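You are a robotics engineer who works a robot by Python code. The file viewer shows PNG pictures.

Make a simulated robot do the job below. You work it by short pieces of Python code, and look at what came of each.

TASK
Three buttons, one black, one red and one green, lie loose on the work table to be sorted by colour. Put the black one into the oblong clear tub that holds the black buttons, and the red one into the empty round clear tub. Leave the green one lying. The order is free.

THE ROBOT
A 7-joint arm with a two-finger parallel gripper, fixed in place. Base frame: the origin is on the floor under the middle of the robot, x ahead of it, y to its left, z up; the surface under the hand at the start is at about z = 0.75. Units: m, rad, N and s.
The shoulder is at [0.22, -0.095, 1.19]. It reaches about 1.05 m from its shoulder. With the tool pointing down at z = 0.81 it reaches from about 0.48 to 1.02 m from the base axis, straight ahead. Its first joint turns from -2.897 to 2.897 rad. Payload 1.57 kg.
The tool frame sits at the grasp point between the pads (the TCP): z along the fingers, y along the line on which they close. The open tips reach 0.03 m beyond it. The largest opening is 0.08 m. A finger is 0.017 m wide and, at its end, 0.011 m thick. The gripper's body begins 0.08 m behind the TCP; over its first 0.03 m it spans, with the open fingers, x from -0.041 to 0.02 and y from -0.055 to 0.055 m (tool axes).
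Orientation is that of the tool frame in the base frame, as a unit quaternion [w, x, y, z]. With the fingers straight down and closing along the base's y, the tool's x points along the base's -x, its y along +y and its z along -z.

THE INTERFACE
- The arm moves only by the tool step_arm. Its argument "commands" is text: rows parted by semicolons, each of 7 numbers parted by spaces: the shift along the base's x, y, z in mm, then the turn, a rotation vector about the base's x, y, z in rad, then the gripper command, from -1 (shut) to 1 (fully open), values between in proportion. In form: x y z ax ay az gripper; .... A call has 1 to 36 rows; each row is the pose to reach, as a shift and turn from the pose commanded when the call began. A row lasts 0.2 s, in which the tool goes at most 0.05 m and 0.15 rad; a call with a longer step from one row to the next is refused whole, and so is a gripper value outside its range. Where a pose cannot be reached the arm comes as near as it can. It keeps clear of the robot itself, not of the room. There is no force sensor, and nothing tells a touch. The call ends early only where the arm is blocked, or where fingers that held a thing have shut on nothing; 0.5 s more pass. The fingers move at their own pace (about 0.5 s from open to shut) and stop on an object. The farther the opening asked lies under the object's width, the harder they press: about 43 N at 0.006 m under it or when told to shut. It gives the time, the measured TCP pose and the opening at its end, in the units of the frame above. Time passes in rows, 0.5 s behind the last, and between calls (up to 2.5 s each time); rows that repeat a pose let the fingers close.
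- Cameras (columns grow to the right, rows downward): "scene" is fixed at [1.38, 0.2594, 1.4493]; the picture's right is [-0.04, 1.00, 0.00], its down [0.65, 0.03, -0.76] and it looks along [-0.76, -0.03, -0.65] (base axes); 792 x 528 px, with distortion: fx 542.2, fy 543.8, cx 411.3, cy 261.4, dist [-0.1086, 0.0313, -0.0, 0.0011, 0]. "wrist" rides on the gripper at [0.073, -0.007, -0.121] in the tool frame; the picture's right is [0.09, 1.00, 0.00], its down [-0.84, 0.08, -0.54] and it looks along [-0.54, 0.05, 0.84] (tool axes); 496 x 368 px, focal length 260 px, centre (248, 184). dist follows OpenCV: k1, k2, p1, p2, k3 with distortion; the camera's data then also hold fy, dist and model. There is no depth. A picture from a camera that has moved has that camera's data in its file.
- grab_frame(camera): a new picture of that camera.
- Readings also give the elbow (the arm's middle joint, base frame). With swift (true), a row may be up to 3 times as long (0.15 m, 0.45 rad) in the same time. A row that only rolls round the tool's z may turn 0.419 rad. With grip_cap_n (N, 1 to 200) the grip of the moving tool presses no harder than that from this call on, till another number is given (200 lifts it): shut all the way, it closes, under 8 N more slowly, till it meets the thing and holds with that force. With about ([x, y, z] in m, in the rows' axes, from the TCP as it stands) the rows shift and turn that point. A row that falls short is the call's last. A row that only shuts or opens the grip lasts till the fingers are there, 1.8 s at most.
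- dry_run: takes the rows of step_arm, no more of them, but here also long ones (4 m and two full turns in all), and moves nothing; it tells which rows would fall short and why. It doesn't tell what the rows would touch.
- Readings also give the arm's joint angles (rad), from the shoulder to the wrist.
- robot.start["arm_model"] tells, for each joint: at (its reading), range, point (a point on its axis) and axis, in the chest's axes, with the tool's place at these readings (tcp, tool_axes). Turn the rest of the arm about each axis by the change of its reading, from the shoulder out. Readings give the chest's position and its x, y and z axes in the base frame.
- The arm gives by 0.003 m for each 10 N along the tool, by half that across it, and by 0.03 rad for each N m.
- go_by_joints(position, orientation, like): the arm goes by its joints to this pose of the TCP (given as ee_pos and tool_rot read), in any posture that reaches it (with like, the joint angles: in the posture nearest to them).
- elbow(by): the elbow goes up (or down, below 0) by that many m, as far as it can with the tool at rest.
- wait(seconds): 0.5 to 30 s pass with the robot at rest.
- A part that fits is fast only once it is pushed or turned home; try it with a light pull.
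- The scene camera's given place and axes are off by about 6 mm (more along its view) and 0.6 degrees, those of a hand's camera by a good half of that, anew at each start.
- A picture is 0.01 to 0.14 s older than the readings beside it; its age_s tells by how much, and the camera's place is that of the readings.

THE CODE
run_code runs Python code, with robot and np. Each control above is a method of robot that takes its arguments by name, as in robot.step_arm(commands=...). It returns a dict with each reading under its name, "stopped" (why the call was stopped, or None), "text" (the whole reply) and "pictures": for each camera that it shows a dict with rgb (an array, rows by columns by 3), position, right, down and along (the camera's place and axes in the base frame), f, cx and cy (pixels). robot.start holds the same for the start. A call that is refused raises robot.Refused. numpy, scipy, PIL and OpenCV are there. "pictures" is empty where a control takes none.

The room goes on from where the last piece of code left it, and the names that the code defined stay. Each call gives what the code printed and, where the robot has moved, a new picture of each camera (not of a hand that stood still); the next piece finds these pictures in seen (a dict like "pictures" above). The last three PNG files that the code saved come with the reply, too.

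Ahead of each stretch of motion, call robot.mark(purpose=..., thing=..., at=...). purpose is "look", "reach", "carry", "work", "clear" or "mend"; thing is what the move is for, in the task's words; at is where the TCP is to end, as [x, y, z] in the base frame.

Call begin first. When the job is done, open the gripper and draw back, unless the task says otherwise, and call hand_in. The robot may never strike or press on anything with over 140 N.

Request:
begin()

```text
The code runs in /workdir/runs/start0.
time_s: 0.0
ee_pos: [0.5708, -0.0148, 1.0885]
tool_rot: [-0.001, 0.001, 1.0, 0.001]
finger_gap: 0.08
joint angles: [-0.264, 0.164, -0.04, 2.386, -0.164, 0.686, 0.037]
elbow: [0.329, -0.0667, 1.6098]
chest position: [0.2207, -0.0004, 1.1897]
chest axes: [[1.0, -0.0002, -0.0008], [0.0002, 1.0, 0.0004], [0.0008, -0.0004, 1.0]]
at 0 s; pictures: scene, wrist
```

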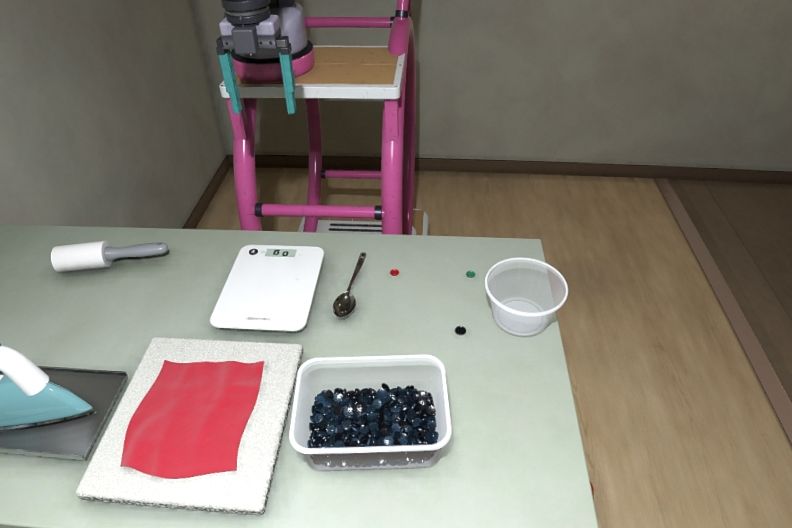

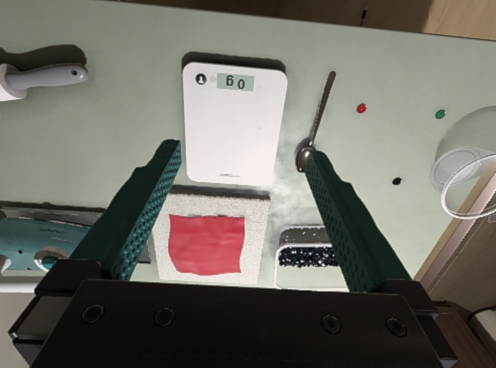

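```python
import cv2, json
from PIL import Image
s=robot.start
for k,v in s.items():
    if k!='pictures': print(k, v)
for c,p in s['pictures'].items():
    print(c,{k:(v if k!='rgb' else v.shape) for k,v in p.items()})
def crop(p,x0,y0,x1,y1,sc,name):
    im=Image.fromarray(np.asarray(p['rgb']).astype(np.uint8)).crop((x0,y0,x1,y1)).resize(((x1-x0)*sc,(y1-y0)*sc),Image.BICUBIC); im.save(name)
crop(s['pictures']['scene'],370,240,590,360,5,'a.png')
crop(s['pictures']['scene'],270,330,480,490,5,'b.png')
crop(s['pictures']['wrist'],336,80,496,230,6,'c.png')
```

```text
stopped None
text time_s: 0.0
ee_pos: [0.5708, -0.0148, 1.0885]
tool_rot: [-0.001, 0.001, 1.0, 0.001]
finger_gap: 0.08
joint angles: [-0.264, 0.164, -0.04, 2.386, -0.164, 0.686, 0.037]
elbow: [0.329, -0.0667, 1.6098]
chest position: [0.2207, -0.0004, 1.1897]
chest axes: [[1.0, -0.0002, -0.0008], [0.0002, 1.0, 0.0004], [0.0008, -0.0004, 1.0]]
time_s 0.0
ee_pos [0.5708, -0.0148, 1.0885]
tool_rot [-0.001, 0.001, 1.0, 0.001]
finger_gap 0.08
joint angles [-0.264, 0.164, -0.04, 2.386, -0.164, 0.686, 0.037]
elbow [0.329, -0.0667, 1.6098]
chest position [0.2207, -0.0004, 1.1897]
chest axes [[1.0, -0.0002, -0.0008], [0.0002, 1.0, 0.0004], [0.0008, -0.0004, 1.0]]
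arm_model {'at': [-0.26407, 0.16476, -0.04084, 2.38534, -0.16493, 0.68661, 0.037], 'range': [[-2.86234, 2.86234], [-1.46608, 2.05949], [-2.56563, 2.56563], [0.03491, 2.56563], [-2.86234, 2.86234], [-2.86234, 2.86234], [-3.00197, 3.00197]], 'point': [[-0.0009, -0.0946, -0.1493], [-0.001, -0.0945, 0.0007], [0.0195, -0.0889, 0.1293], [0.1065, -0.0669, 0.4228], [0.2066, -0.0448, 0.3432], [0.3496, -0.0138, 0.1258], [0.3497, -0.0138, 0.0558]], 'axis': [[0.0008, -0.0004, -1.0], [-0.261, 0.9654, -0.0006], [0.1575, 0.0432, 0.9866], [-0.2219, 0.975, -0.0073], [0.5458, 0.118, -0.8296], [-0.0314, 0.8652, -0.5005], [0.0009, -0.0003, -1.0]], 'slides': [False, False, False, False, False, False, False], 'tcp': [0.3498, -0.0139, -0.0992], 'tool_axes': [[-1.0, 0.0002, -0.0009], [0.0002, 1.0, -0.0003], [0.0009, -0.0003, -1.0]]}
scene {'position': array([1.38  , 0.2594, 1.4493]), 'right': array([-0.0425,  0.9991,  0.    ]), 'down': array([ 0.6513,  0.0277, -0.7583]), 'along': array([-0.7576, -0.0322, -0.6519]), 'f': 542.2, 'cx': 411.3, 'cy': 261.4, 'fy': 543.8, 'dist': array([-0.1086,  0.0313, -0.    ,  0.0011,  0.    ]), 'model': 'radial', 'age_s': 0.018, 'rgb': (528, 792, 3)}
wrist {'position': array([ 0.4987, -0.0219,  1.21  ]), 'right': array([-0.0921,  0.9958,  0.0011]), 'down': array([0.8371, 0.0769, 0.5415]), 'along': array([ 0.5392,  0.0508, -0.8407]), 'f': 259.9, 'cx': 248.0, 'cy': 184.0, 'age_s': 0.016, 'rgb': (368, 496, 3)}
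at 0 s; pictures: a.png, b.png, c.png
```

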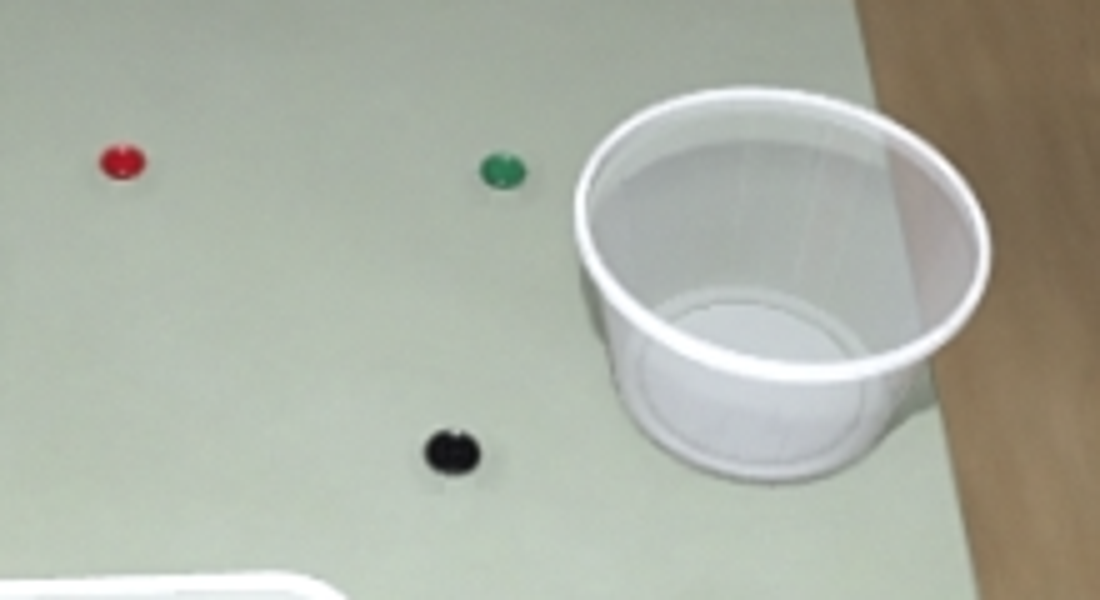

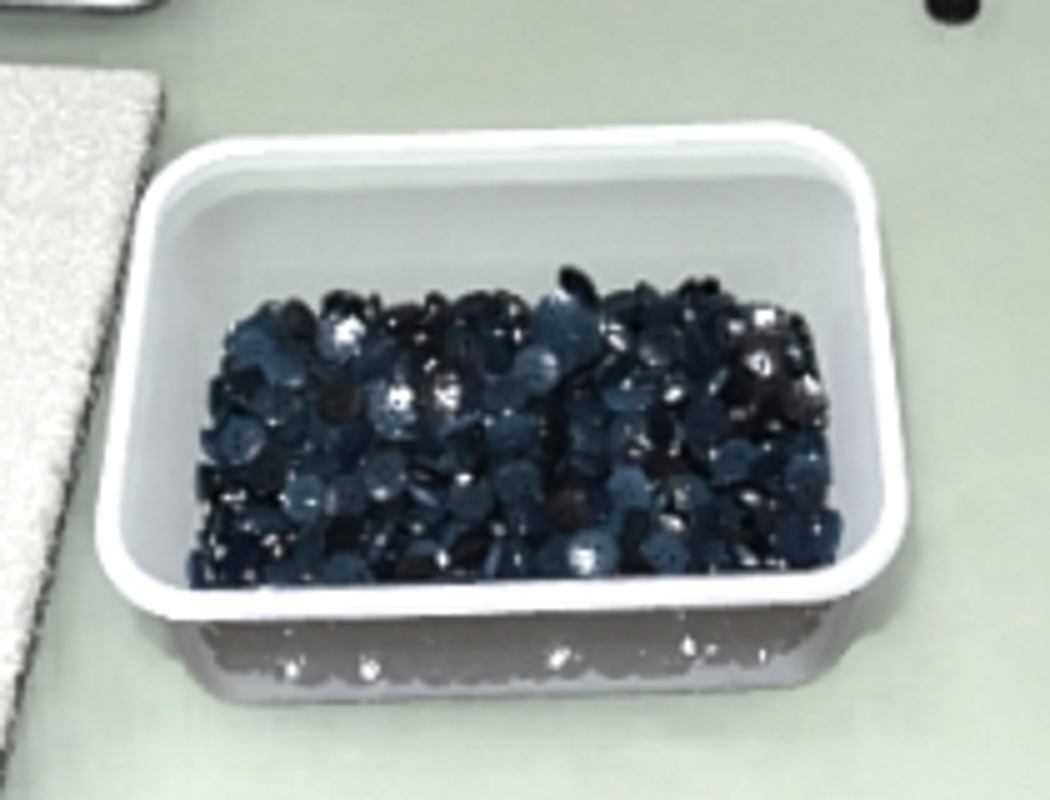

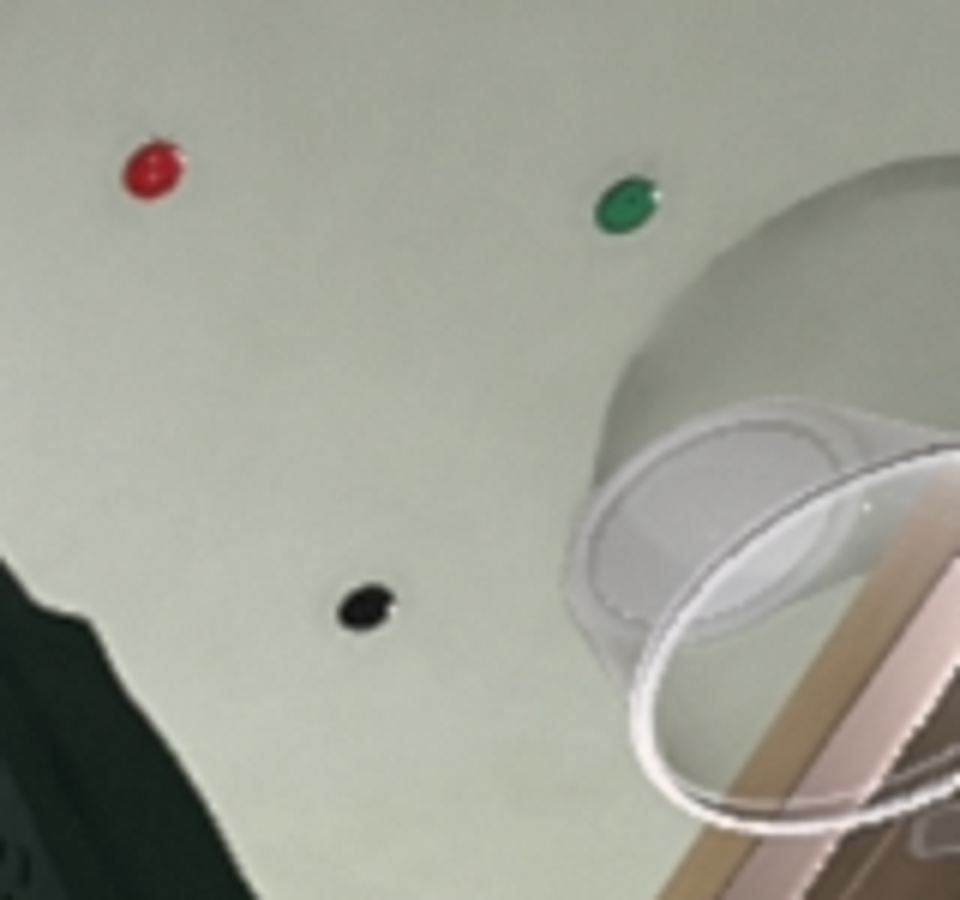

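```python
def ray(p,u,v):
    f=p['f']; fy=p.get('fy',f)
    K=np.array([[f,0,p['cx']],[0,fy,p['cy']],[0,0,1.]])
    d=np.array(p.get('dist',np.zeros(5)),float)
    x,y=cv2.undistortPoints(np.array([[[u,v]]],float),K,d)[0,0]
    r=x*np.array(p['right'])+y*np.array(p['down'])+np.array(p['along'])
    return np.array(p['position'],float), r/np.linalg.norm(r)
def onz(p,u,v,z):
    o,r=ray(p,u,v); return o+r*(z-o[2])/r[2]
def proj(p,X):
    X=np.atleast_2d(X)-np.array(p['position'])
    c=np.stack([X@np.array(p['right']),X@np.array(p['down']),X@np.array(p['along'])],1)
    f=p['f']; fy=p.get('fy',f)
    K=np.array([[f,0,p['cx']],[0,fy,p['cy']],[0,0,1.]])
    d=np.array(p.get('dist',np.zeros(5)),float)
    return cv2.projectPoints(c,np.zeros(3),np.zeros(3),K,d)[0][:,0]
def tri(rs):
    A=np.zeros((3,3));b=np.zeros(3)
    for o,r in rs:
        M=np.eye(3)-np.outer(r,r);A+=M;b+=M@o
    X=np.linalg.solve(A,b)
    return X,[np.linalg.norm(np.cross(X-o,r)) for o,r in rs]
def blob(p,u,v,R=10):
    a=np.asarray(p['rgb']).astype(float)
    u=int(round(u));v=int(round(v))
    w=a[v-R:v+R+1,u-R:u+R+1]
    bg=np.median(np.concatenate([w[0],w[-1],w[:,0],w[:,-1]]),0)
    d=np.linalg.norm(w-bg,axis=2)
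    m=(d>0.5*np.percentile(d,97)).astype(np.uint8)
    n,l,st,c=cv2.connectedComponentsWithStats(m)
    i=1+np.argmax(st[1:,4])
    pts=np.argwhere(l==i)[:,::-1]
    h=cv2.convexHull(pts.astype(np.int32))
    mm=np.zeros_like(m);cv2.fillConvexPoly(mm,h,1)
    yy,xx=np.nonzero(mm)
    return np.array([xx.mean()+u-R,yy.mean()+v-R]),st[i,2:4],mm.sum()
S=s['pictures']['scene'];W=s['pictures']['wrist']
B={}
for n,a,b in [('red',(394,272),(361,108)),('green',(470,274),(440,114)),('black',(460,330),(397,181))]:
    ca,sa,aa=blob(S,*a);cb,sb,ab=blob(W,*b)
    X,e=tri([ray(S,*ca),ray(W,*cb)])
    B[n]=(ca,cb)
    print(n,ca,sa,cb,sb,X.round(4),np.round(e,4),onz(S,*ca,.752).round(4),onz(W,*cb,.752).round(4), 'dia',sa[0]*((X-S['position'])@S['along'])/S['f'])
```

```text
red [394.         272.32608696] [9 6] [361.11267606 108.02816901] [ 9 10] [0.6128 0.1906 0.7583] [0.0035 0.0035] [0.6032 0.193  0.752 ] [0.6154 0.1899 0.752 ] dia 0.017161624146506942
green [470.04 273.94] [9 7] [439.77922078 113.71428571] [10 10] [0.6103 0.3353 0.756 ] [0.0044 0.0044] [0.6017 0.3394 0.752 ] [0.6124 0.3332 0.752 ] dia 0.017140668923988484
black [459.90123457 330.16049383] [11  9] [396.56603774 180.90566038] [10  7] [0.7536 0.3133 0.7565] [0.0031 0.0031] [0.7472 0.3163 0.752 ] [0.7566 0.3131 0.752 ] dia 0.018755415081928354
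at 0 s; pictures: none, as the robot has not moved
```

```python
from scipy.optimize import least_squares
sp=[(370+x/5-.4,240+y/5-.4) for x,y in [(580,215),(600,160),(660,112),(750,92),(850,108),(930,155),(985,245),(960,315),(890,362),(810,374),(720,358),(640,315),(595,265)]]
wp=[(336+x/6-.42,80+y/6-.42) for x,y in [(950,452),(860,480),(770,530),(690,600),(645,680),(645,750),(700,808),(780,827),(860,815),(940,785)]]
def res(q):
    r=[np.linalg.norm(onz(S,u,v,q[2])[:2]+[.007,-.005]-q[:2])-q[3] for u,v in sp]
    r+=[np.linalg.norm(onz(W,u,v,q[2])[:2]-q[:2])-q[3] for u,v in wp]
    return r
r=least_squares(res,[.72,.41,.83,.06]);print(r.x,np.abs(r.fun).max())
for z in (.81,.82,.83,.84):
    P=np.array([onz(S,u,v,z) for u,v in sp]); print(z,P.min(0),P.max(0))
# bottom
for x,y in [(615,385),(900,400),(760,482),(755,290)]: print(onz(S,370+x/5,240+y/5,.751))
print('oblong')
for z in (.81,.83):
  for x,y in [(150,150),(870,120),(915,590),(85,620)]: print(onz(S,270+x/5,330+y/5,z))
for x,y in [(230,703),(810,688)]: print(onz(S,270+x/5,330+y/5,.75))
crop(S,200,0,330,130,7,'a.png')
crop(W,130,120,400,310,4,'b.png')
```

```text
[0.71457397 0.41927538 0.82596992 0.06789896] 0.0022331434584384607
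0.81 [0.6191233  0.35886236 0.81      ] [0.76095431 0.49812423 0.81      ]
0.82 [0.63102502 0.35730656 0.82      ] [0.77063749 0.49439008 0.82      ]
0.83 [0.64292673 0.35575076 0.83      ] [0.78032067 0.49065593 0.83      ]
0.84 [0.65482845 0.35419496 0.84      ] [0.79000385 0.48692178 0.84      ]
[0.71277328 0.37581119 0.751     ]
[0.71634622 0.47651539 0.751     ]
[0.75656855 0.42247488 0.751     ]
[0.66279416 0.43087599 0.751     ]
oblong
[0.87080725 0.07011153 0.81      ]
[0.84916064 0.28636212 0.81      ]
[1.00681497 0.29790936 0.81      ]
[1.02619463 0.08261685 0.81      ]
[0.88673695 0.07603328 0.83      ]
[0.86576754 0.28551863 0.83      ]
[1.01848977 0.29670462 0.83      ]
[1.03726316 0.08814737 0.83      ]
[1.01583042 0.11161531 0.75      ]
[1.00337227 0.27202698 0.75      ]
at 0 s; pictures: a.png, b.png
```

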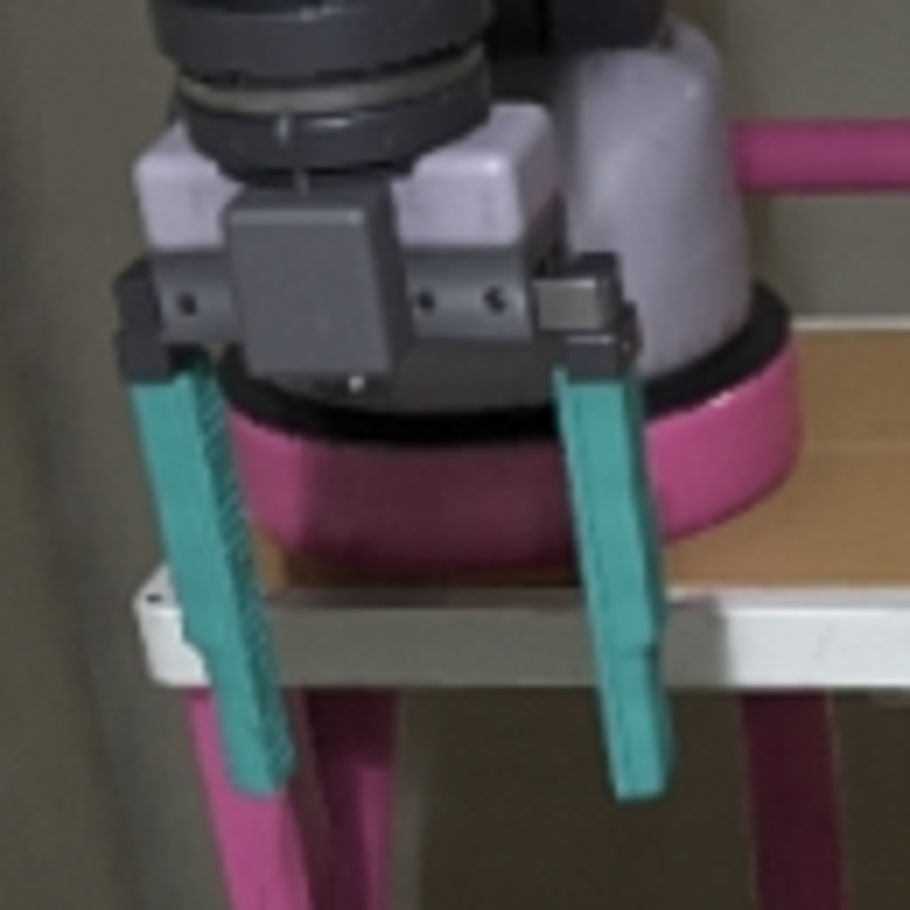

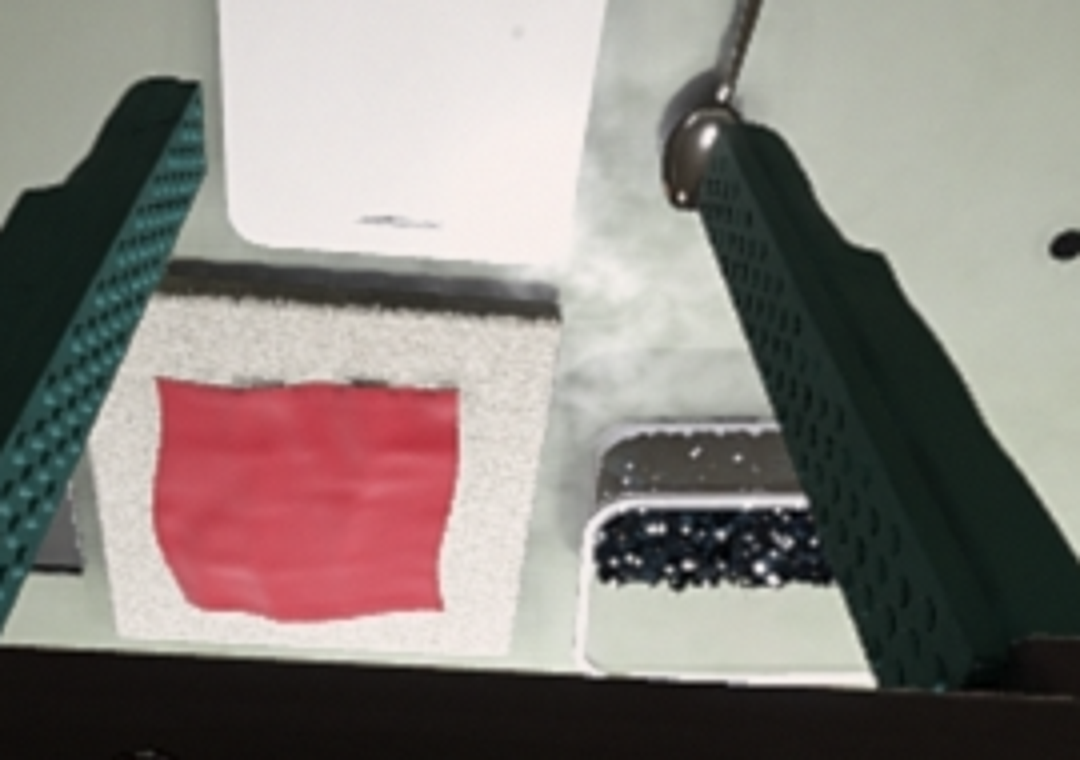

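```python
from scipy.spatial.transform import Rotation as Rot
from scipy.interpolate import CubicSpline, PchipInterpolator
cmd={'p':np.array(s['ee_pos'],float),'yaw':0.0,'g':1.0}
def G(mm): return mm/40.-1
def rows_for(way,yaw=None,g=None,vmax=0.04,n=None,gspan=(0,1),yspan=(0,1),bez=True):
    P=np.array([cmd['p']]+[np.array(w,float) for w in way])
    t=np.linspace(0,1,400)
    from scipy.interpolate import BSpline
    k=min(3,len(P)-1) if bez else min(2,len(P)-1)
    kn=np.r_[np.zeros(k),np.linspace(0,1,len(P)-k+1),np.ones(k)]
    C=BSpline(kn,P,k)(t)
    L=np.r_[0,np.cumsum(np.linalg.norm(np.diff(C,axis=0),axis=1))]
    yaw=cmd['yaw'] if yaw is None else yaw; g=cmd['g'] if g is None else g
    if n is None: n=int(max(2,np.ceil(1.5*L[-1]/vmax),np.ceil(1.5*abs(yaw-cmd['yaw'])/.12)))
    sm=lambda x:(lambda y:3*y*y-2*y**3)(np.clip(x,0,1))
    out=[]
    for i in range(1,n+1):
        a=sm(i/n); p=np.array([np.interp(a*L[-1],L,C[:,j]) for j in range(3)])
        d=(p-cmd['p'])*1000
        y=(yaw-cmd['yaw'])*sm((i/n-yspan[0])/(yspan[1]-yspan[0]))
        gg=cmd['g']+(g-cmd['g'])*np.clip((i/n-gspan[0])/(gspan[1]-gspan[0]),0,1)
        out.append(f"{d[0]:.2f} {d[1]:.2f} {d[2]:.2f} 0 0 {y:.4f} {gg:.3f}")
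    return '; '.join(out),{'p':P[-1],'yaw':yaw,'g':g}
def go(way,extra={},**k):
    global last
    r,c=rows_for(way,**k)
    last=robot.step_arm(commands=r,**extra)
    cmd.update(c); print(last['text'],last['stopped'],'cmd',cmd)
    return last
tgt=[0.613,0.190,0.825]
r,c=rows_for([[0.61,0.19,0.98],tgt],g=G(36),gspan=(0.1,0.7))
print(robot.dry_run(commands=r)['text'])
robot.mark(purpose='reach',thing='red button',at=[0.613,0.190,0.781])
go([[0.61,0.19,0.98],tgt],g=G(36),gspan=(0.1,0.7))
```

```text
every row is in reach
time_s: 3.9
ee_pos: [0.6125, 0.1886, 0.8255]
tool_rot: [0.0, 0.002, 1.0, 0.002]
finger_gap: 0.0364
joint angles: [-0.63, 0.916, -0.003, 2.033, -0.031, 0.218, 0.553]
elbow: [0.5191, 0.1238, 1.4216]
joints allow a turn about the tool's z of: [3.84, -4.538]
chest position: [0.2206, 0.0016, 1.1895]
chest axes: [[1.0, 0.0, -0.0009], [0.0, 1.0, -0.0002], [0.0009, 0.0002, 1.0]] None cmd {'p': array([0.613, 0.19 , 0.825]), 'yaw': 0.0, 'g': -0.09999999999999998}
at 4 s; pictures: scene, wrist
```

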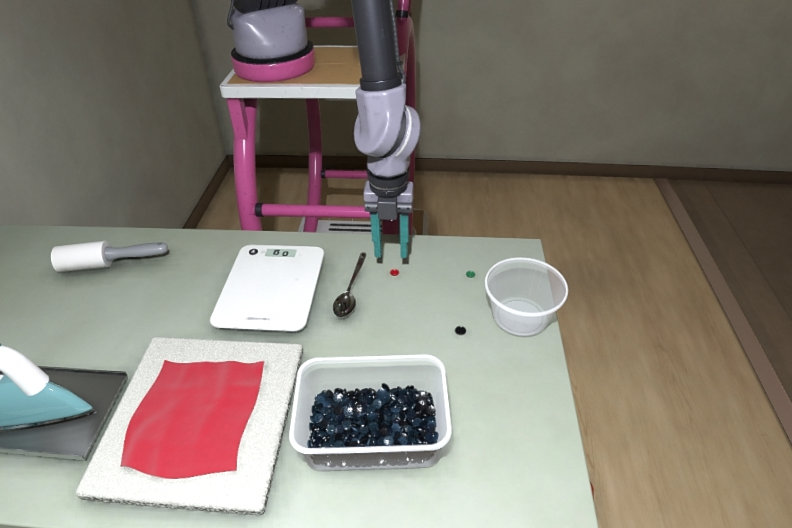

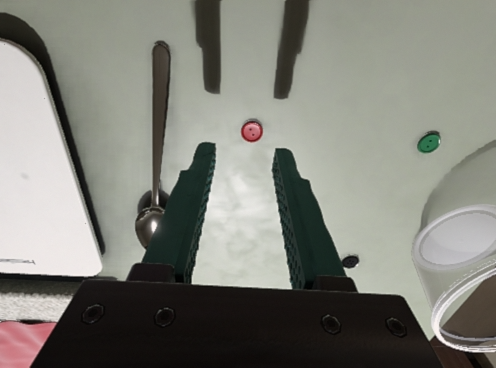

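```python
W1=seen['wrist'];S1=seen['scene']
print({k:v for k,v in W1.items() if k!='rgb'})
crop(W1,192,100,312,190,9,'a.png')
crop(S1,360,220,430,290,12,'b.png')
for n,b in [('red',(252,130)),('green',(429,142)),('black',(350,261))]:
    c,sz,ar=blob(W1,*b,R=17 if n!='black' else 9)
    X,e=tri([ray(W1,*c),ray(W,*B[n][1])])
    print(n,c,sz,X.round(4),np.round(e,4),onz(W1,*c,.752).round(4), sz[0]*((X-W1['position'])@W1['along'])/W1['f'])
p=np.array(last['ee_pos'])
q=last['tool_rot'];R=Rot.from_quat([q[1],q[2],q[3],q[0]]).as_matrix()
for sy in(-1,1):
    for sx in (1,-1):
        X=p+R@[sx*.0085,sy*.0182,.03]
        print(sy,sx,proj(W1,X),(proj(W1,X)-[192,100]+.5)*9,proj(S1,X),(proj(S1,X)-[360,220]+.5)*12)
```

```text
{'position': array([0.5392, 0.1839, 0.9458]), 'right': array([-0.0895,  0.996 ,  0.0025]), 'down': array([0.8361, 0.0738, 0.5436]), 'along': array([ 0.5412,  0.0507, -0.8393]), 'f': 259.9, 'cx': 248.0, 'cy': 184.0, 'age_s': 0.018}
red [251.72772277 130.25990099] [22 23] [0.6179 0.1946 0.7418] [0.0001 0.0001] [0.6139 0.194  0.752 ] 0.01814788522751552
green [428.68992248 141.83979328] [23 22] [0.6157 0.3453 0.7389] [0.0016 0.0016] [0.6111 0.337  0.752 ] 0.01975466889925969
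black [348.94711538 262.11538462] [18 16] [0.7581 0.3159 0.75  ] [0.0011 0.0011] [0.7568 0.3159 0.752 ] 0.02004922581542664
-1 1 [[216.49799508 137.69121871]] [[224.9819557  343.72096837]] [[381.57797134 254.94119776]] [[264.93565602 425.29437312]]
-1 -1 [[215.77159018 161.95326459]] [[218.44431165 562.07938135]] [[380.77043684 260.85044517]] [[255.24524209 496.20534202]]
1 1 [[274.85987494 142.82675118]] [[750.23887447 389.94076064]] [[400.93328684 255.46149055]] [[497.19944204 431.53788665]]
1 -1 [[271.01244536 166.55864721]] [[715.61200823 603.52782485]] [[400.37272526 261.38773825]] [[490.47270314 502.65285902]]
at 4 s; pictures: a.png, b.png
```

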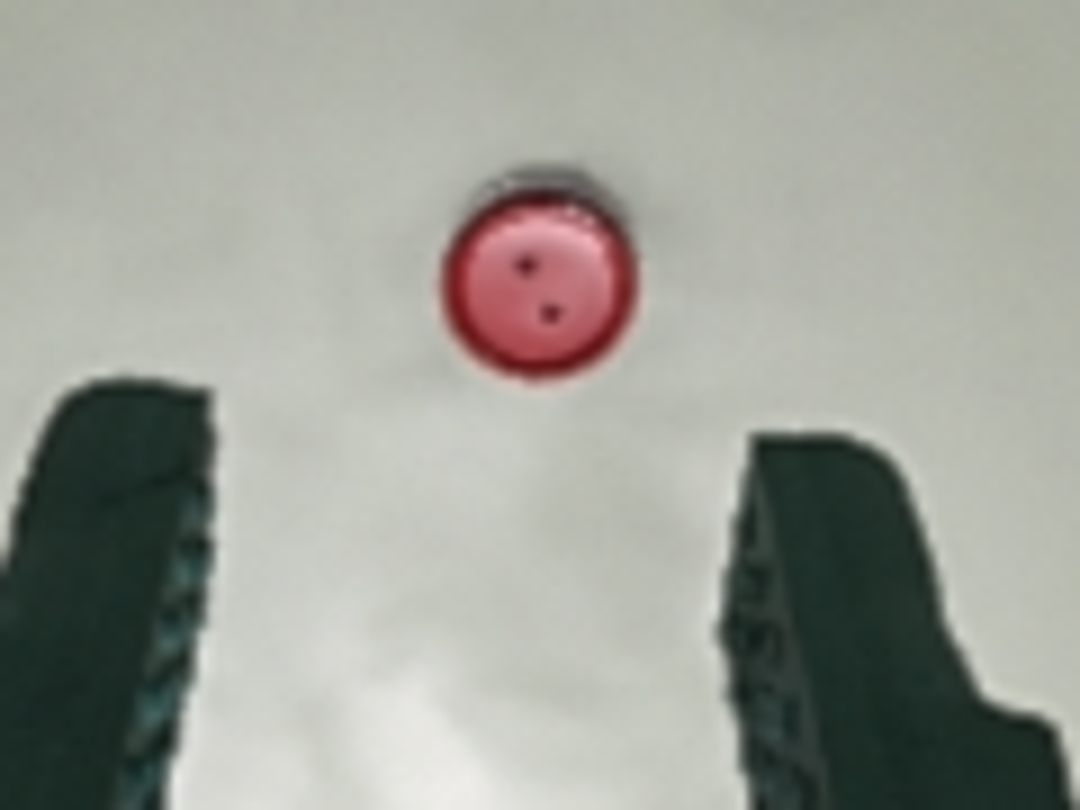

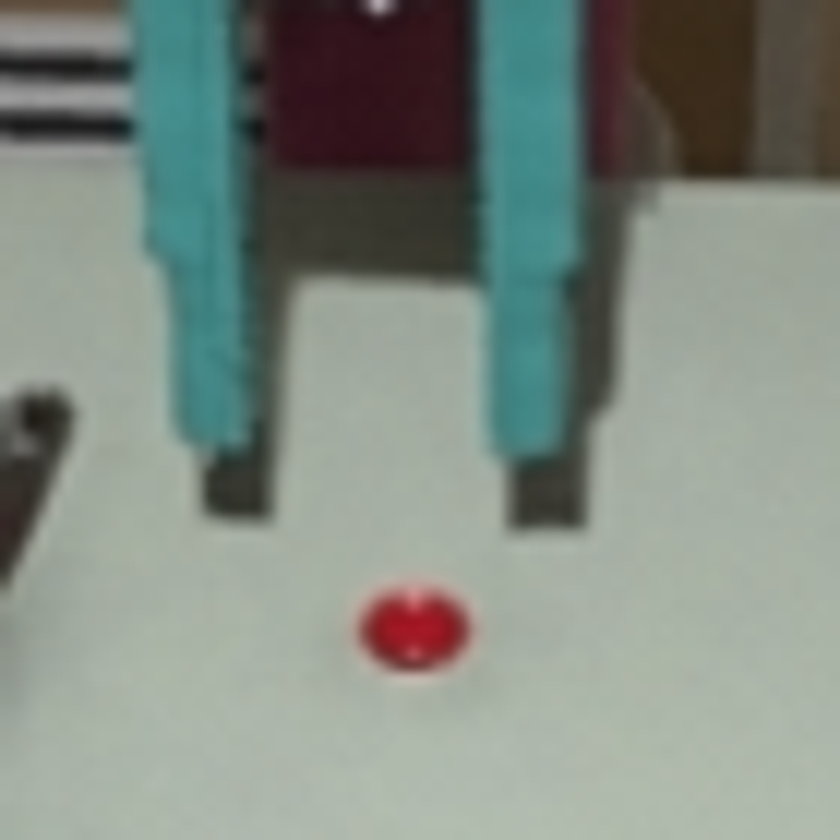

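```python
crop(W1,400,115,460,170,12,'a.png')
crop(W1,325,240,375,285,14,'b.png')
crop(W1,190,70,310,110,9,'c.png')
```

```text
at 4 s; pictures: a.png, b.png, c.png
```

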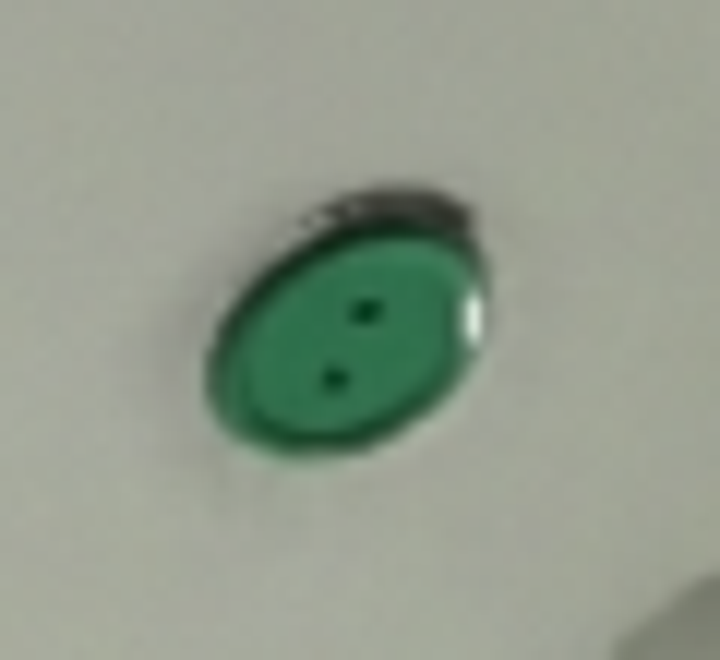

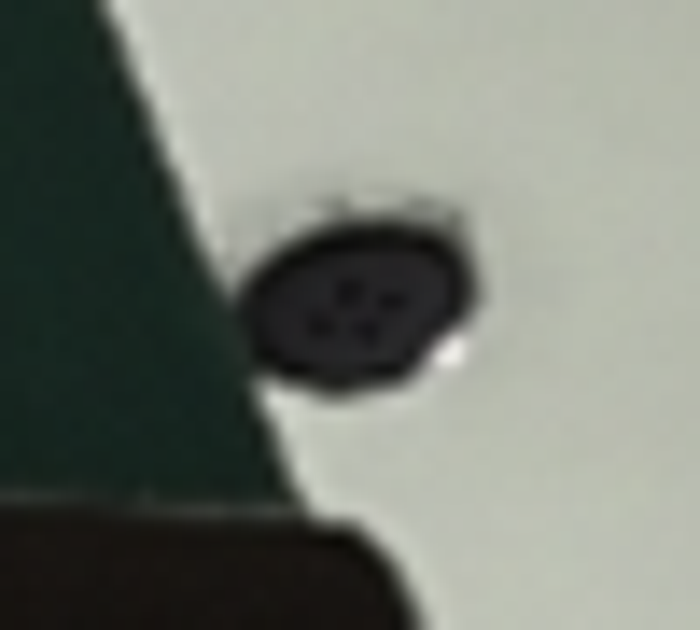

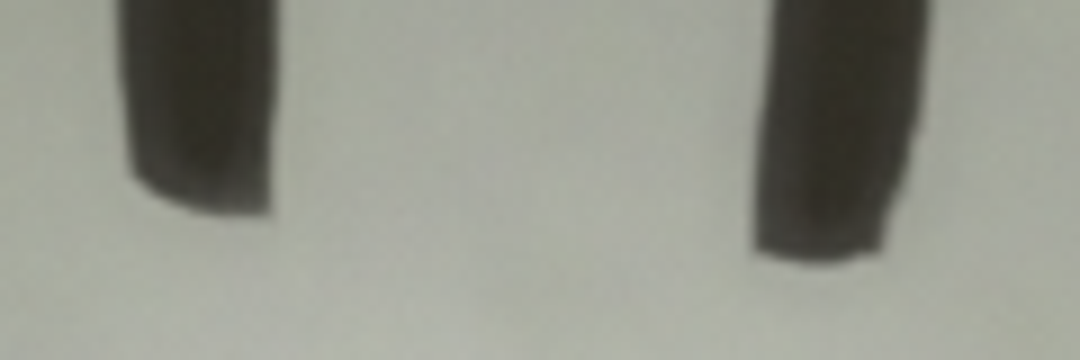

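```python
def cp(x0,y0,sc,x,y): return np.array([x0+x/sc-.5,y0+y/sc-.5])
def adj(p,d):
    A=np.stack([p['right'],p['down'],p['along']],1)
    A2=A@Rot.from_rotvec(d[3:6]).as_matrix()
    o=dict(p);o['position']=np.array(p['position'])+A@d[:3];o['right'],o['down'],o['along']=A2.T
    return o
def pose(r):
    q=r['tool_rot'];return np.array(r['ee_pos']),Rot.from_quat([q[1],q[2],q[3],q[0]]).as_matrix(),r['finger_gap']
P0=pose(s);P1=pose(last)
obs=[] # cam, pic, name, uv, sigma
for n in B:
    obs+= [('s',S,n,B[n][0],.4),('w',W,n,B[n][1],.5)]
obs+=[('w',W1,'red',cp(192,100,9,539,285),.5),('w',W1,'green',cp(400,115,12,347,338),.6),('w',W1,'black',cp(325,240,14,355,308),.6)]
obs+=[('w',W1,'sl',cp(190,70,9,271,216),.7),('w',W1,'sr',cp(190,70,9,755,254),.7),('s',S1,'sl',cp(360,220,12,271,521),.5),('s',S1,'sr',cp(360,220,12,509,528),.5)]
fo=[('w',W1,P1,1,-1,cp(192,100,9,212,390),.7),('w',W1,P1,1,1,cp(192,100,9,750,437),.7),('w',W1,P1,-1,1,cp(192,100,9,720,630),1.5),
    ('w',W,P0,1,-1,cp(130,120,4,200,82),.8),('w',W,P0,-1,-1,cp(130,120,4,206,170),1.2),
    ('s',S1,P1,-1,-1,cp(360,220,12,243,452),.6),('s',S1,P1,-1,1,cp(360,220,12,495,459),.6),
    ('s',S,P0,-1,-1,cp(200,0,7,280,797),.7),('s',S,P0,-1,1,cp(200,0,7,616,800),.7)]
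def fit(obs,fo):
    names=sorted({o[2] for o in obs})
    x0=np.r_[np.zeros(12),.75,.002,.0075,np.concatenate([onz([o for o in obs if o[2]==n][0][1],*[o for o in obs if o[2]==n][0][3],.75)[:2] for n in names])]
    def res(x):
        d={'s':x[:6],'w':x[6:12]};r=[x[:3]/[.004,.004,.008],x[3:6]/.008,x[6:9]/.0025,x[9:12]/.005,[(x[12]-.75)/.01,(x[13]-.002)/.0007,(x[14]-.0078)/.0007]]
        for c,p,n,uv,sg in obs:
            i=names.index(n);X=np.r_[x[15+2*i:17+2*i],x[12]+(x[13] if n in B else 0)]
            r.append((proj(adj(p,d[c]),X)[0]-uv)/sg)
        for c,p,P,sx,sy,uv,sg in fo:
            X=P[0]+P[1]@[sx*x[14],sy*P[2]/2,.03]
            r.append((proj(adj(p,d[c]),X)[0]-uv)/sg)
        return np.concatenate(r)
    r=least_squares(res,x0,x_scale=.001);sd=np.sqrt(np.diag(np.linalg.inv(r.jac.T@r.jac)))
    np.set_printoptions(suppress=True,linewidth=150)
    print('cams',r.x[:12].round(4));print('table',r.x[12:15].round(4),sd[12:15].round(4))
    for i,n in enumerate(names): print(n,r.x[15+2*i:17+2*i].round(4),sd[15+2*i:17+2*i].round(4))
    print(r.fun.round(1));return r.x
X=fit(obs,fo)
```

```text
cams [ 0.0006 -0.0007  0.0035 -0.0079  0.0002 -0.0012 -0.0005 -0.0027  0.0027  0.0042  0.0089  0.0069]
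table [0.7488 0.0011 0.008 ] [0.001  0.0006 0.0003]
black [0.7533 0.3171] [0.001  0.0008]
green [0.6102 0.3387] [0.0008 0.0008]
red [0.6123 0.1949] [0.0006 0.0004]
sl [0.5861 0.1696] [0.0006 0.0005]
sr [0.5857 0.2086] [0.0006 0.0005]
[ 0.1 -0.2  0.4 -1.   0.  -0.2 -0.2 -1.1  1.1  0.8  1.8  1.4 -0.1 -1.2  0.2  0.6  0.3  0.9 -0.1 -1.2 -0.  -0.2  0.2  0.3 -0.3 -0.2 -0.7 -0.7  0.
  0.8  0.3 -0.1  0.7 -0.1 -0.3 -0.3 -0.3  0.3  1.   0.6  0.8 -1.3  0.8 -2.   0.2 -1.1  0.7  3.3 -1.7  1.9 -0.1  0.9 -0.7 -1.3 -0.8 -0.  -0.1 -0.1
 -0.5]
at 4 s; pictures: none, as the robot has not moved
```

```python
robot.mark(purpose='reach',thing='red button',at=[0.6123,0.195,0.781])
go([[0.6128,0.196,0.805],[0.6128,0.196,0.7808]],n=6)
W2=robot.grab_frame(camera='wrist');P2=pose(W2) if 'tool_rot' in W2 else pose(last);print(W2['text']);W2=W2['pictures']['wrist']
S2=robot.grab_frame(camera='scene')['pictures']['scene']
crop(W2,186,110,306,200,9,'a.png')
crop(S2,360,230,430,300,12,'b.png')
```

```text
time_s: 5.5
ee_pos: [0.6135, 0.1969, 0.7824]
tool_rot: [0.0, 0.002, 1.0, 0.002]
finger_gap: 0.0364
joint angles: [-0.641, 1.019, -0.003, 1.976, -0.01, 0.166, 0.571]
elbow: [0.5358, 0.1379, 1.3851]
joints allow a turn about the tool's z of: [3.84, -4.538]
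chest position: [0.2207, 0.0016, 1.1895]
chest axes: [[1.0, 0.0, -0.001], [0.0, 1.0, -0.0003], [0.001, 0.0003, 1.0]] None cmd {'p': array([0.6128, 0.196 , 0.7808]), 'yaw': 0.0, 'g': -0.09999999999999998}
taken
at 6 s; pictures: scene, wrist, a.png, b.png
```

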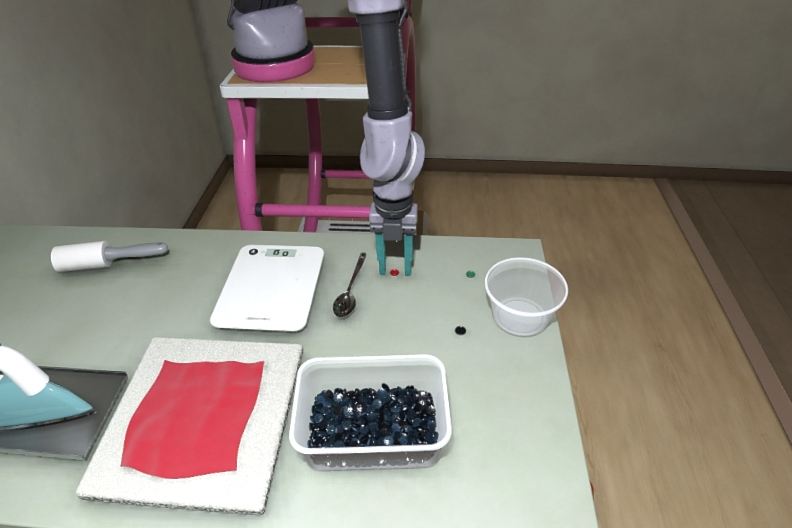

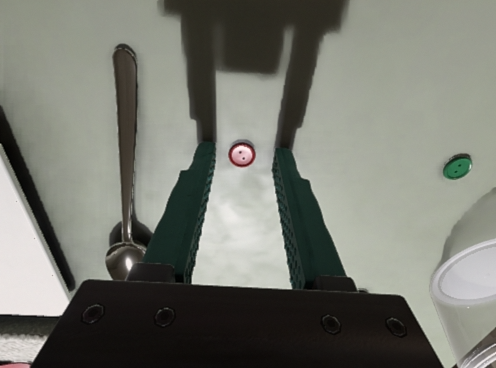

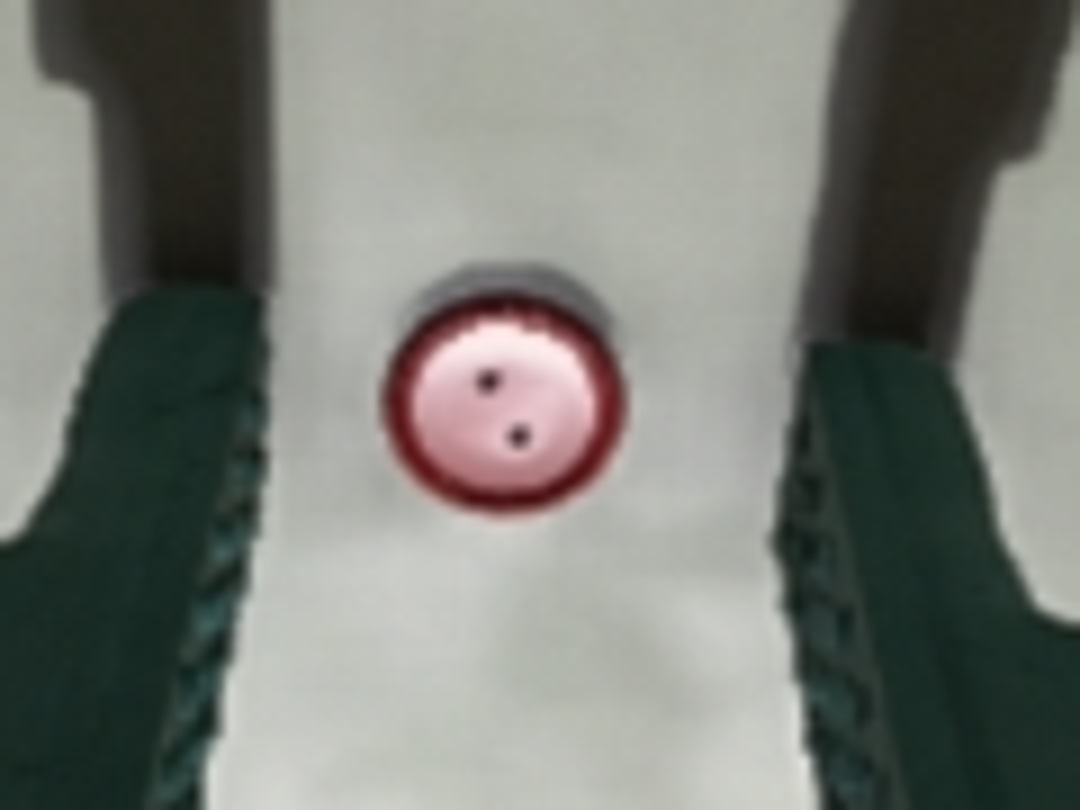

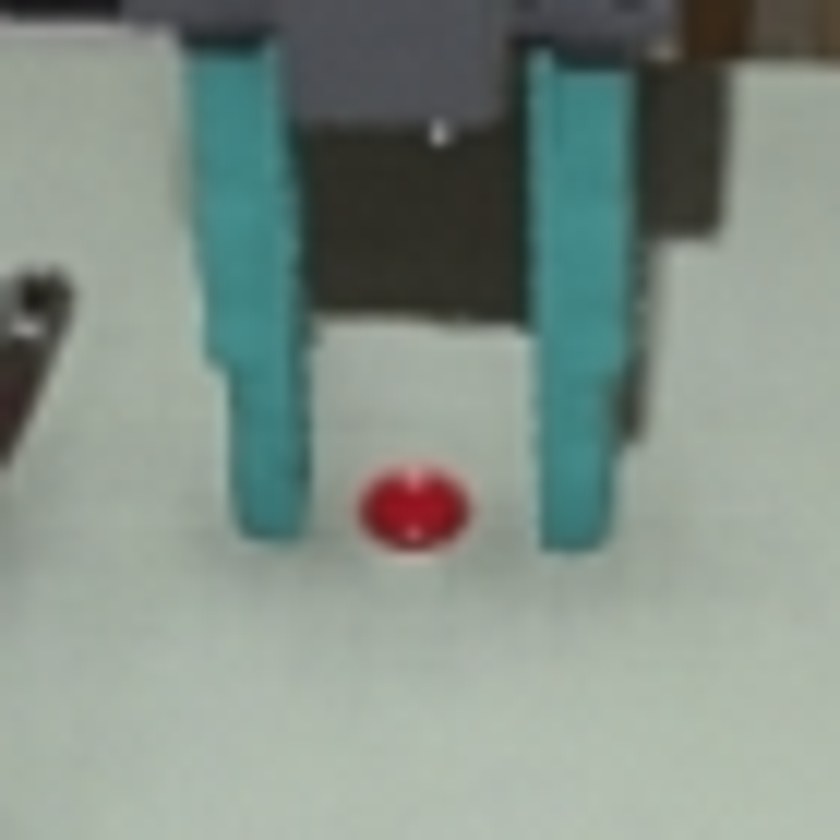

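```python
print({k:v for k,v in W2.items() if k!='rgb'})
print({k:v for k,v in last['pictures']['wrist'].items() if k!='rgb'} if last['pictures'] else None)
def tcp_of(Wx):
    A1=np.stack([W1['right'],W1['down'],W1['along']],1);A=np.stack([Wx['right'],Wx['down'],Wx['along']],1)
    return Wx['position']+A@A1.T@(P1[0]-W1['position'])
print(tcp_of(W2),tcp_of(seen['wrist']),tcp_of(W),P0[0])
for P,Wx in((P0,W),(P1,W1),(P2,W2)): print(P[1].T@(Wx['position']-P[0]))
crop(W2,428,138,488,193,12,'a.png')
```

```text
{'position': array([0.5403, 0.1908, 0.9018]), 'right': array([-0.087 ,  0.9962,  0.0021]), 'down': array([0.8369, 0.0719, 0.5426]), 'along': array([ 0.5403,  0.049 , -0.84  ]), 'f': 259.9, 'cx': 248.0, 'cy': 184.0, 'age_s': 0.029}
None
[0.61345648 0.19526082 0.78141824] [0.61345648 0.19526082 0.78141824] [ 0.57171188 -0.01720355  1.08952594] [ 0.5708 -0.0148  1.0885]
[ 0.07232877 -0.00700156 -0.12136967]
[ 0.07328158 -0.00451193 -0.12031842]
[ 0.07317597 -0.0059151  -0.11942403]
at 6 s; pictures: a.png
```

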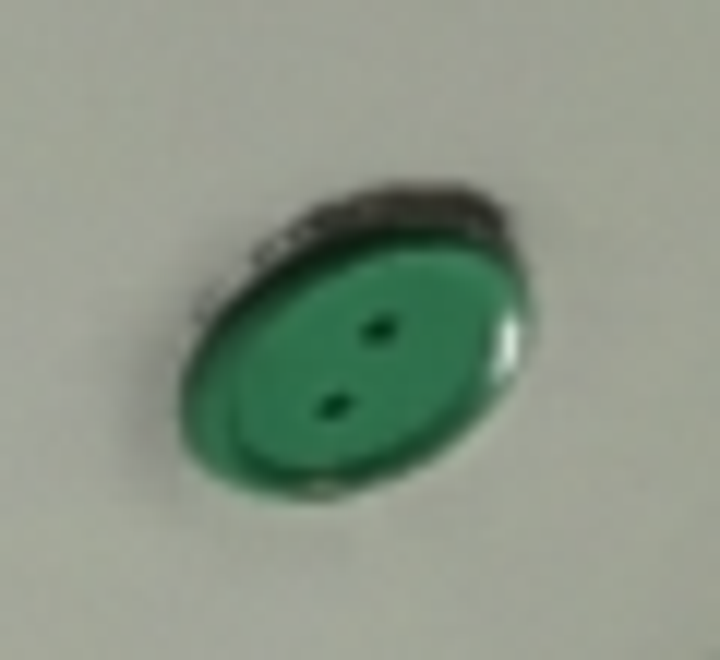

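```python
A1=np.stack([W1['right'],W1['down'],W1['along']],1)
Rct=Rot.from_matrix([P[1].T@np.stack([Wx['right'],Wx['down'],Wx['along']],1) for P,Wx in((P0,W),(P1,W1),(P2,W2))]).mean().as_matrix()
def pose_c(Wx,gap):
    R=np.stack([Wx['right'],Wx['down'],Wx['along']],1)@Rct.T
    return Wx['position']-R@np.array([.073,-.0066,-.1207]),R,gap
Q0=pose_c(W,.08);Q1=pose_c(W1,.0364);Q2=pose_c(W2,.0364)
print(Q0[0],Q1[0],Q2[0])
obs2=obs+[('w',W2,'red',cp(186,110,9,504,405),.5),('w',W2,'green',cp(428,138,12,356,364),.6)]
fo2=[(c,p,Q0 if P is P0 else Q1,sx,sy,uv,sg) for c,p,P,sx,sy,uv,sg in fo]+[('s',S2,Q2,-1,-1,cp(360,230,12,299,541),.6),('s',S2,Q2,-1,1,cp(360,230,12,542,550),.6)]
X=fit(obs2,fo2)
X=fit([(c,p,n,uv+.5,sg) for c,p,n,uv,sg in obs2],[(c,p,P,sx,sy,uv+.5,sg) for c,p,P,sx,sy,uv,sg in fo2])
```

```text
[ 0.57149205 -0.01506228  1.08918012] [0.61227826 0.1907359  0.82516936] [0.61324797 0.19740347 0.78107453]
cams [ 0.0017  0.0004 -0.001  -0.0068  0.0007 -0.0041  0.0015 -0.0024 -0.0004  0.0018  0.0064  0.0042]
table [0.7488 0.0014 0.0079] [0.0009 0.0006 0.0003]
black [0.7542 0.3197] [0.0009 0.0008]
green [0.6101 0.3408] [0.0007 0.0007]
red [0.6123 0.1962] [0.0004 0.0003]
sl [0.5857 0.1708] [0.0006 0.0005]
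sr [0.5853 0.2103] [0.0006 0.0005]
[ 0.4  0.1 -0.1 -0.8  0.1 -0.5  0.6 -0.9 -0.1  0.4  1.3  0.8 -0.1 -0.9  0.1  0.1 -0.1  0.7 -0.1 -1.3  0.1  0.2  0.5  0.7  0.1  0.1 -0.3 -1.3  0.1
 -1.2  0.7 -0.7 -0.1  0.  -0.2 -0.3 -0.2 -0.   0.7  0.6  0.5  0.8  0.   1.6 -0.4  0.9  0.1 -1.6 -0.4 -0.8 -0.   1.  -0.   0.4  0.4  1.6 -0.7 -0.8
 -0.7 -0.  -0.1 -0.4 -0.3  0.8  0.3 -1.2  0.1]
cams [ 0.0016  0.0002 -0.0008 -0.0061 -0.0002 -0.0041  0.0015 -0.0025 -0.0004  0.0031  0.0051  0.0035]
table [0.7488 0.0014 0.0079] [0.0009 0.0006 0.0003]
black [0.7541 0.3197] [0.0009 0.0008]
green [0.61   0.3408] [0.0007 0.0007]
red [0.6123 0.1962] [0.0004 0.0003]
sl [0.5857 0.1708] [0.0006 0.0005]
sr [0.5853 0.2103] [0.0006 0.0005]
[ 0.4  0.  -0.1 -0.8 -0.  -0.5  0.6 -1.  -0.1  0.6  1.   0.7 -0.1 -0.9  0.1  0.2 -0.1  0.6 -0.1 -1.4  0.1  0.2  0.4  0.7  0.1  0.1 -0.4 -1.3  0.1
 -1.2  0.7 -0.8 -0.1  0.  -0.2 -0.3 -0.2 -0.   0.7  0.6  0.5  0.8  0.   1.6 -0.3  0.9  0.1 -1.6 -0.4 -0.9 -0.   1.  -0.   0.4  0.4  1.6 -0.7 -0.8
 -0.7  0.  -0.1 -0.4 -0.3  0.8  0.3 -1.2  0.1]
at 6 s; pictures: none, as the robot has not moved
```

```python
robot.mark(purpose='reach',thing='red button',at=[0.612,0.195,0.779])
last=robot.step_arm(commands="-0.9 -1.3 -2 0 0 0 -0.1; -0.9 -1.3 -2 0 0 0 -1",grip_cap_n=15)
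cmd['p']=cmd['p']+np.array([-.9,-1.3,-2])/1000;cmd['g']=-1
print(last['text'],last['stopped'])
W3=robot.grab_frame(camera='wrist')['pictures']['wrist'];print(pose_c(W3,0)[0])
crop(W3,186,110,306,200,9,'a.png')
```

```text
time_s: 7.7
ee_pos: [0.6116, 0.1955, 0.7806]
tool_rot: [0.0, 0.002, 1.0, 0.001]
finger_gap: 0.0167
joint angles: [-0.644, 1.023, -0.005, 1.977, -0.009, 0.161, 0.572]
elbow: [0.5318, 0.1413, 1.3805]
joints allow a turn about the tool's z of: [3.84, -4.538]
chest position: [0.2207, 0.0016, 1.1895]
chest axes: [[1.0, 0.0, -0.001], [0.0, 1.0, -0.0003], [0.001, 0.0003, 1.0]] None
[0.61223428 0.19665596 0.77982904]
at 8 s; pictures: scene, wrist, a.png
```

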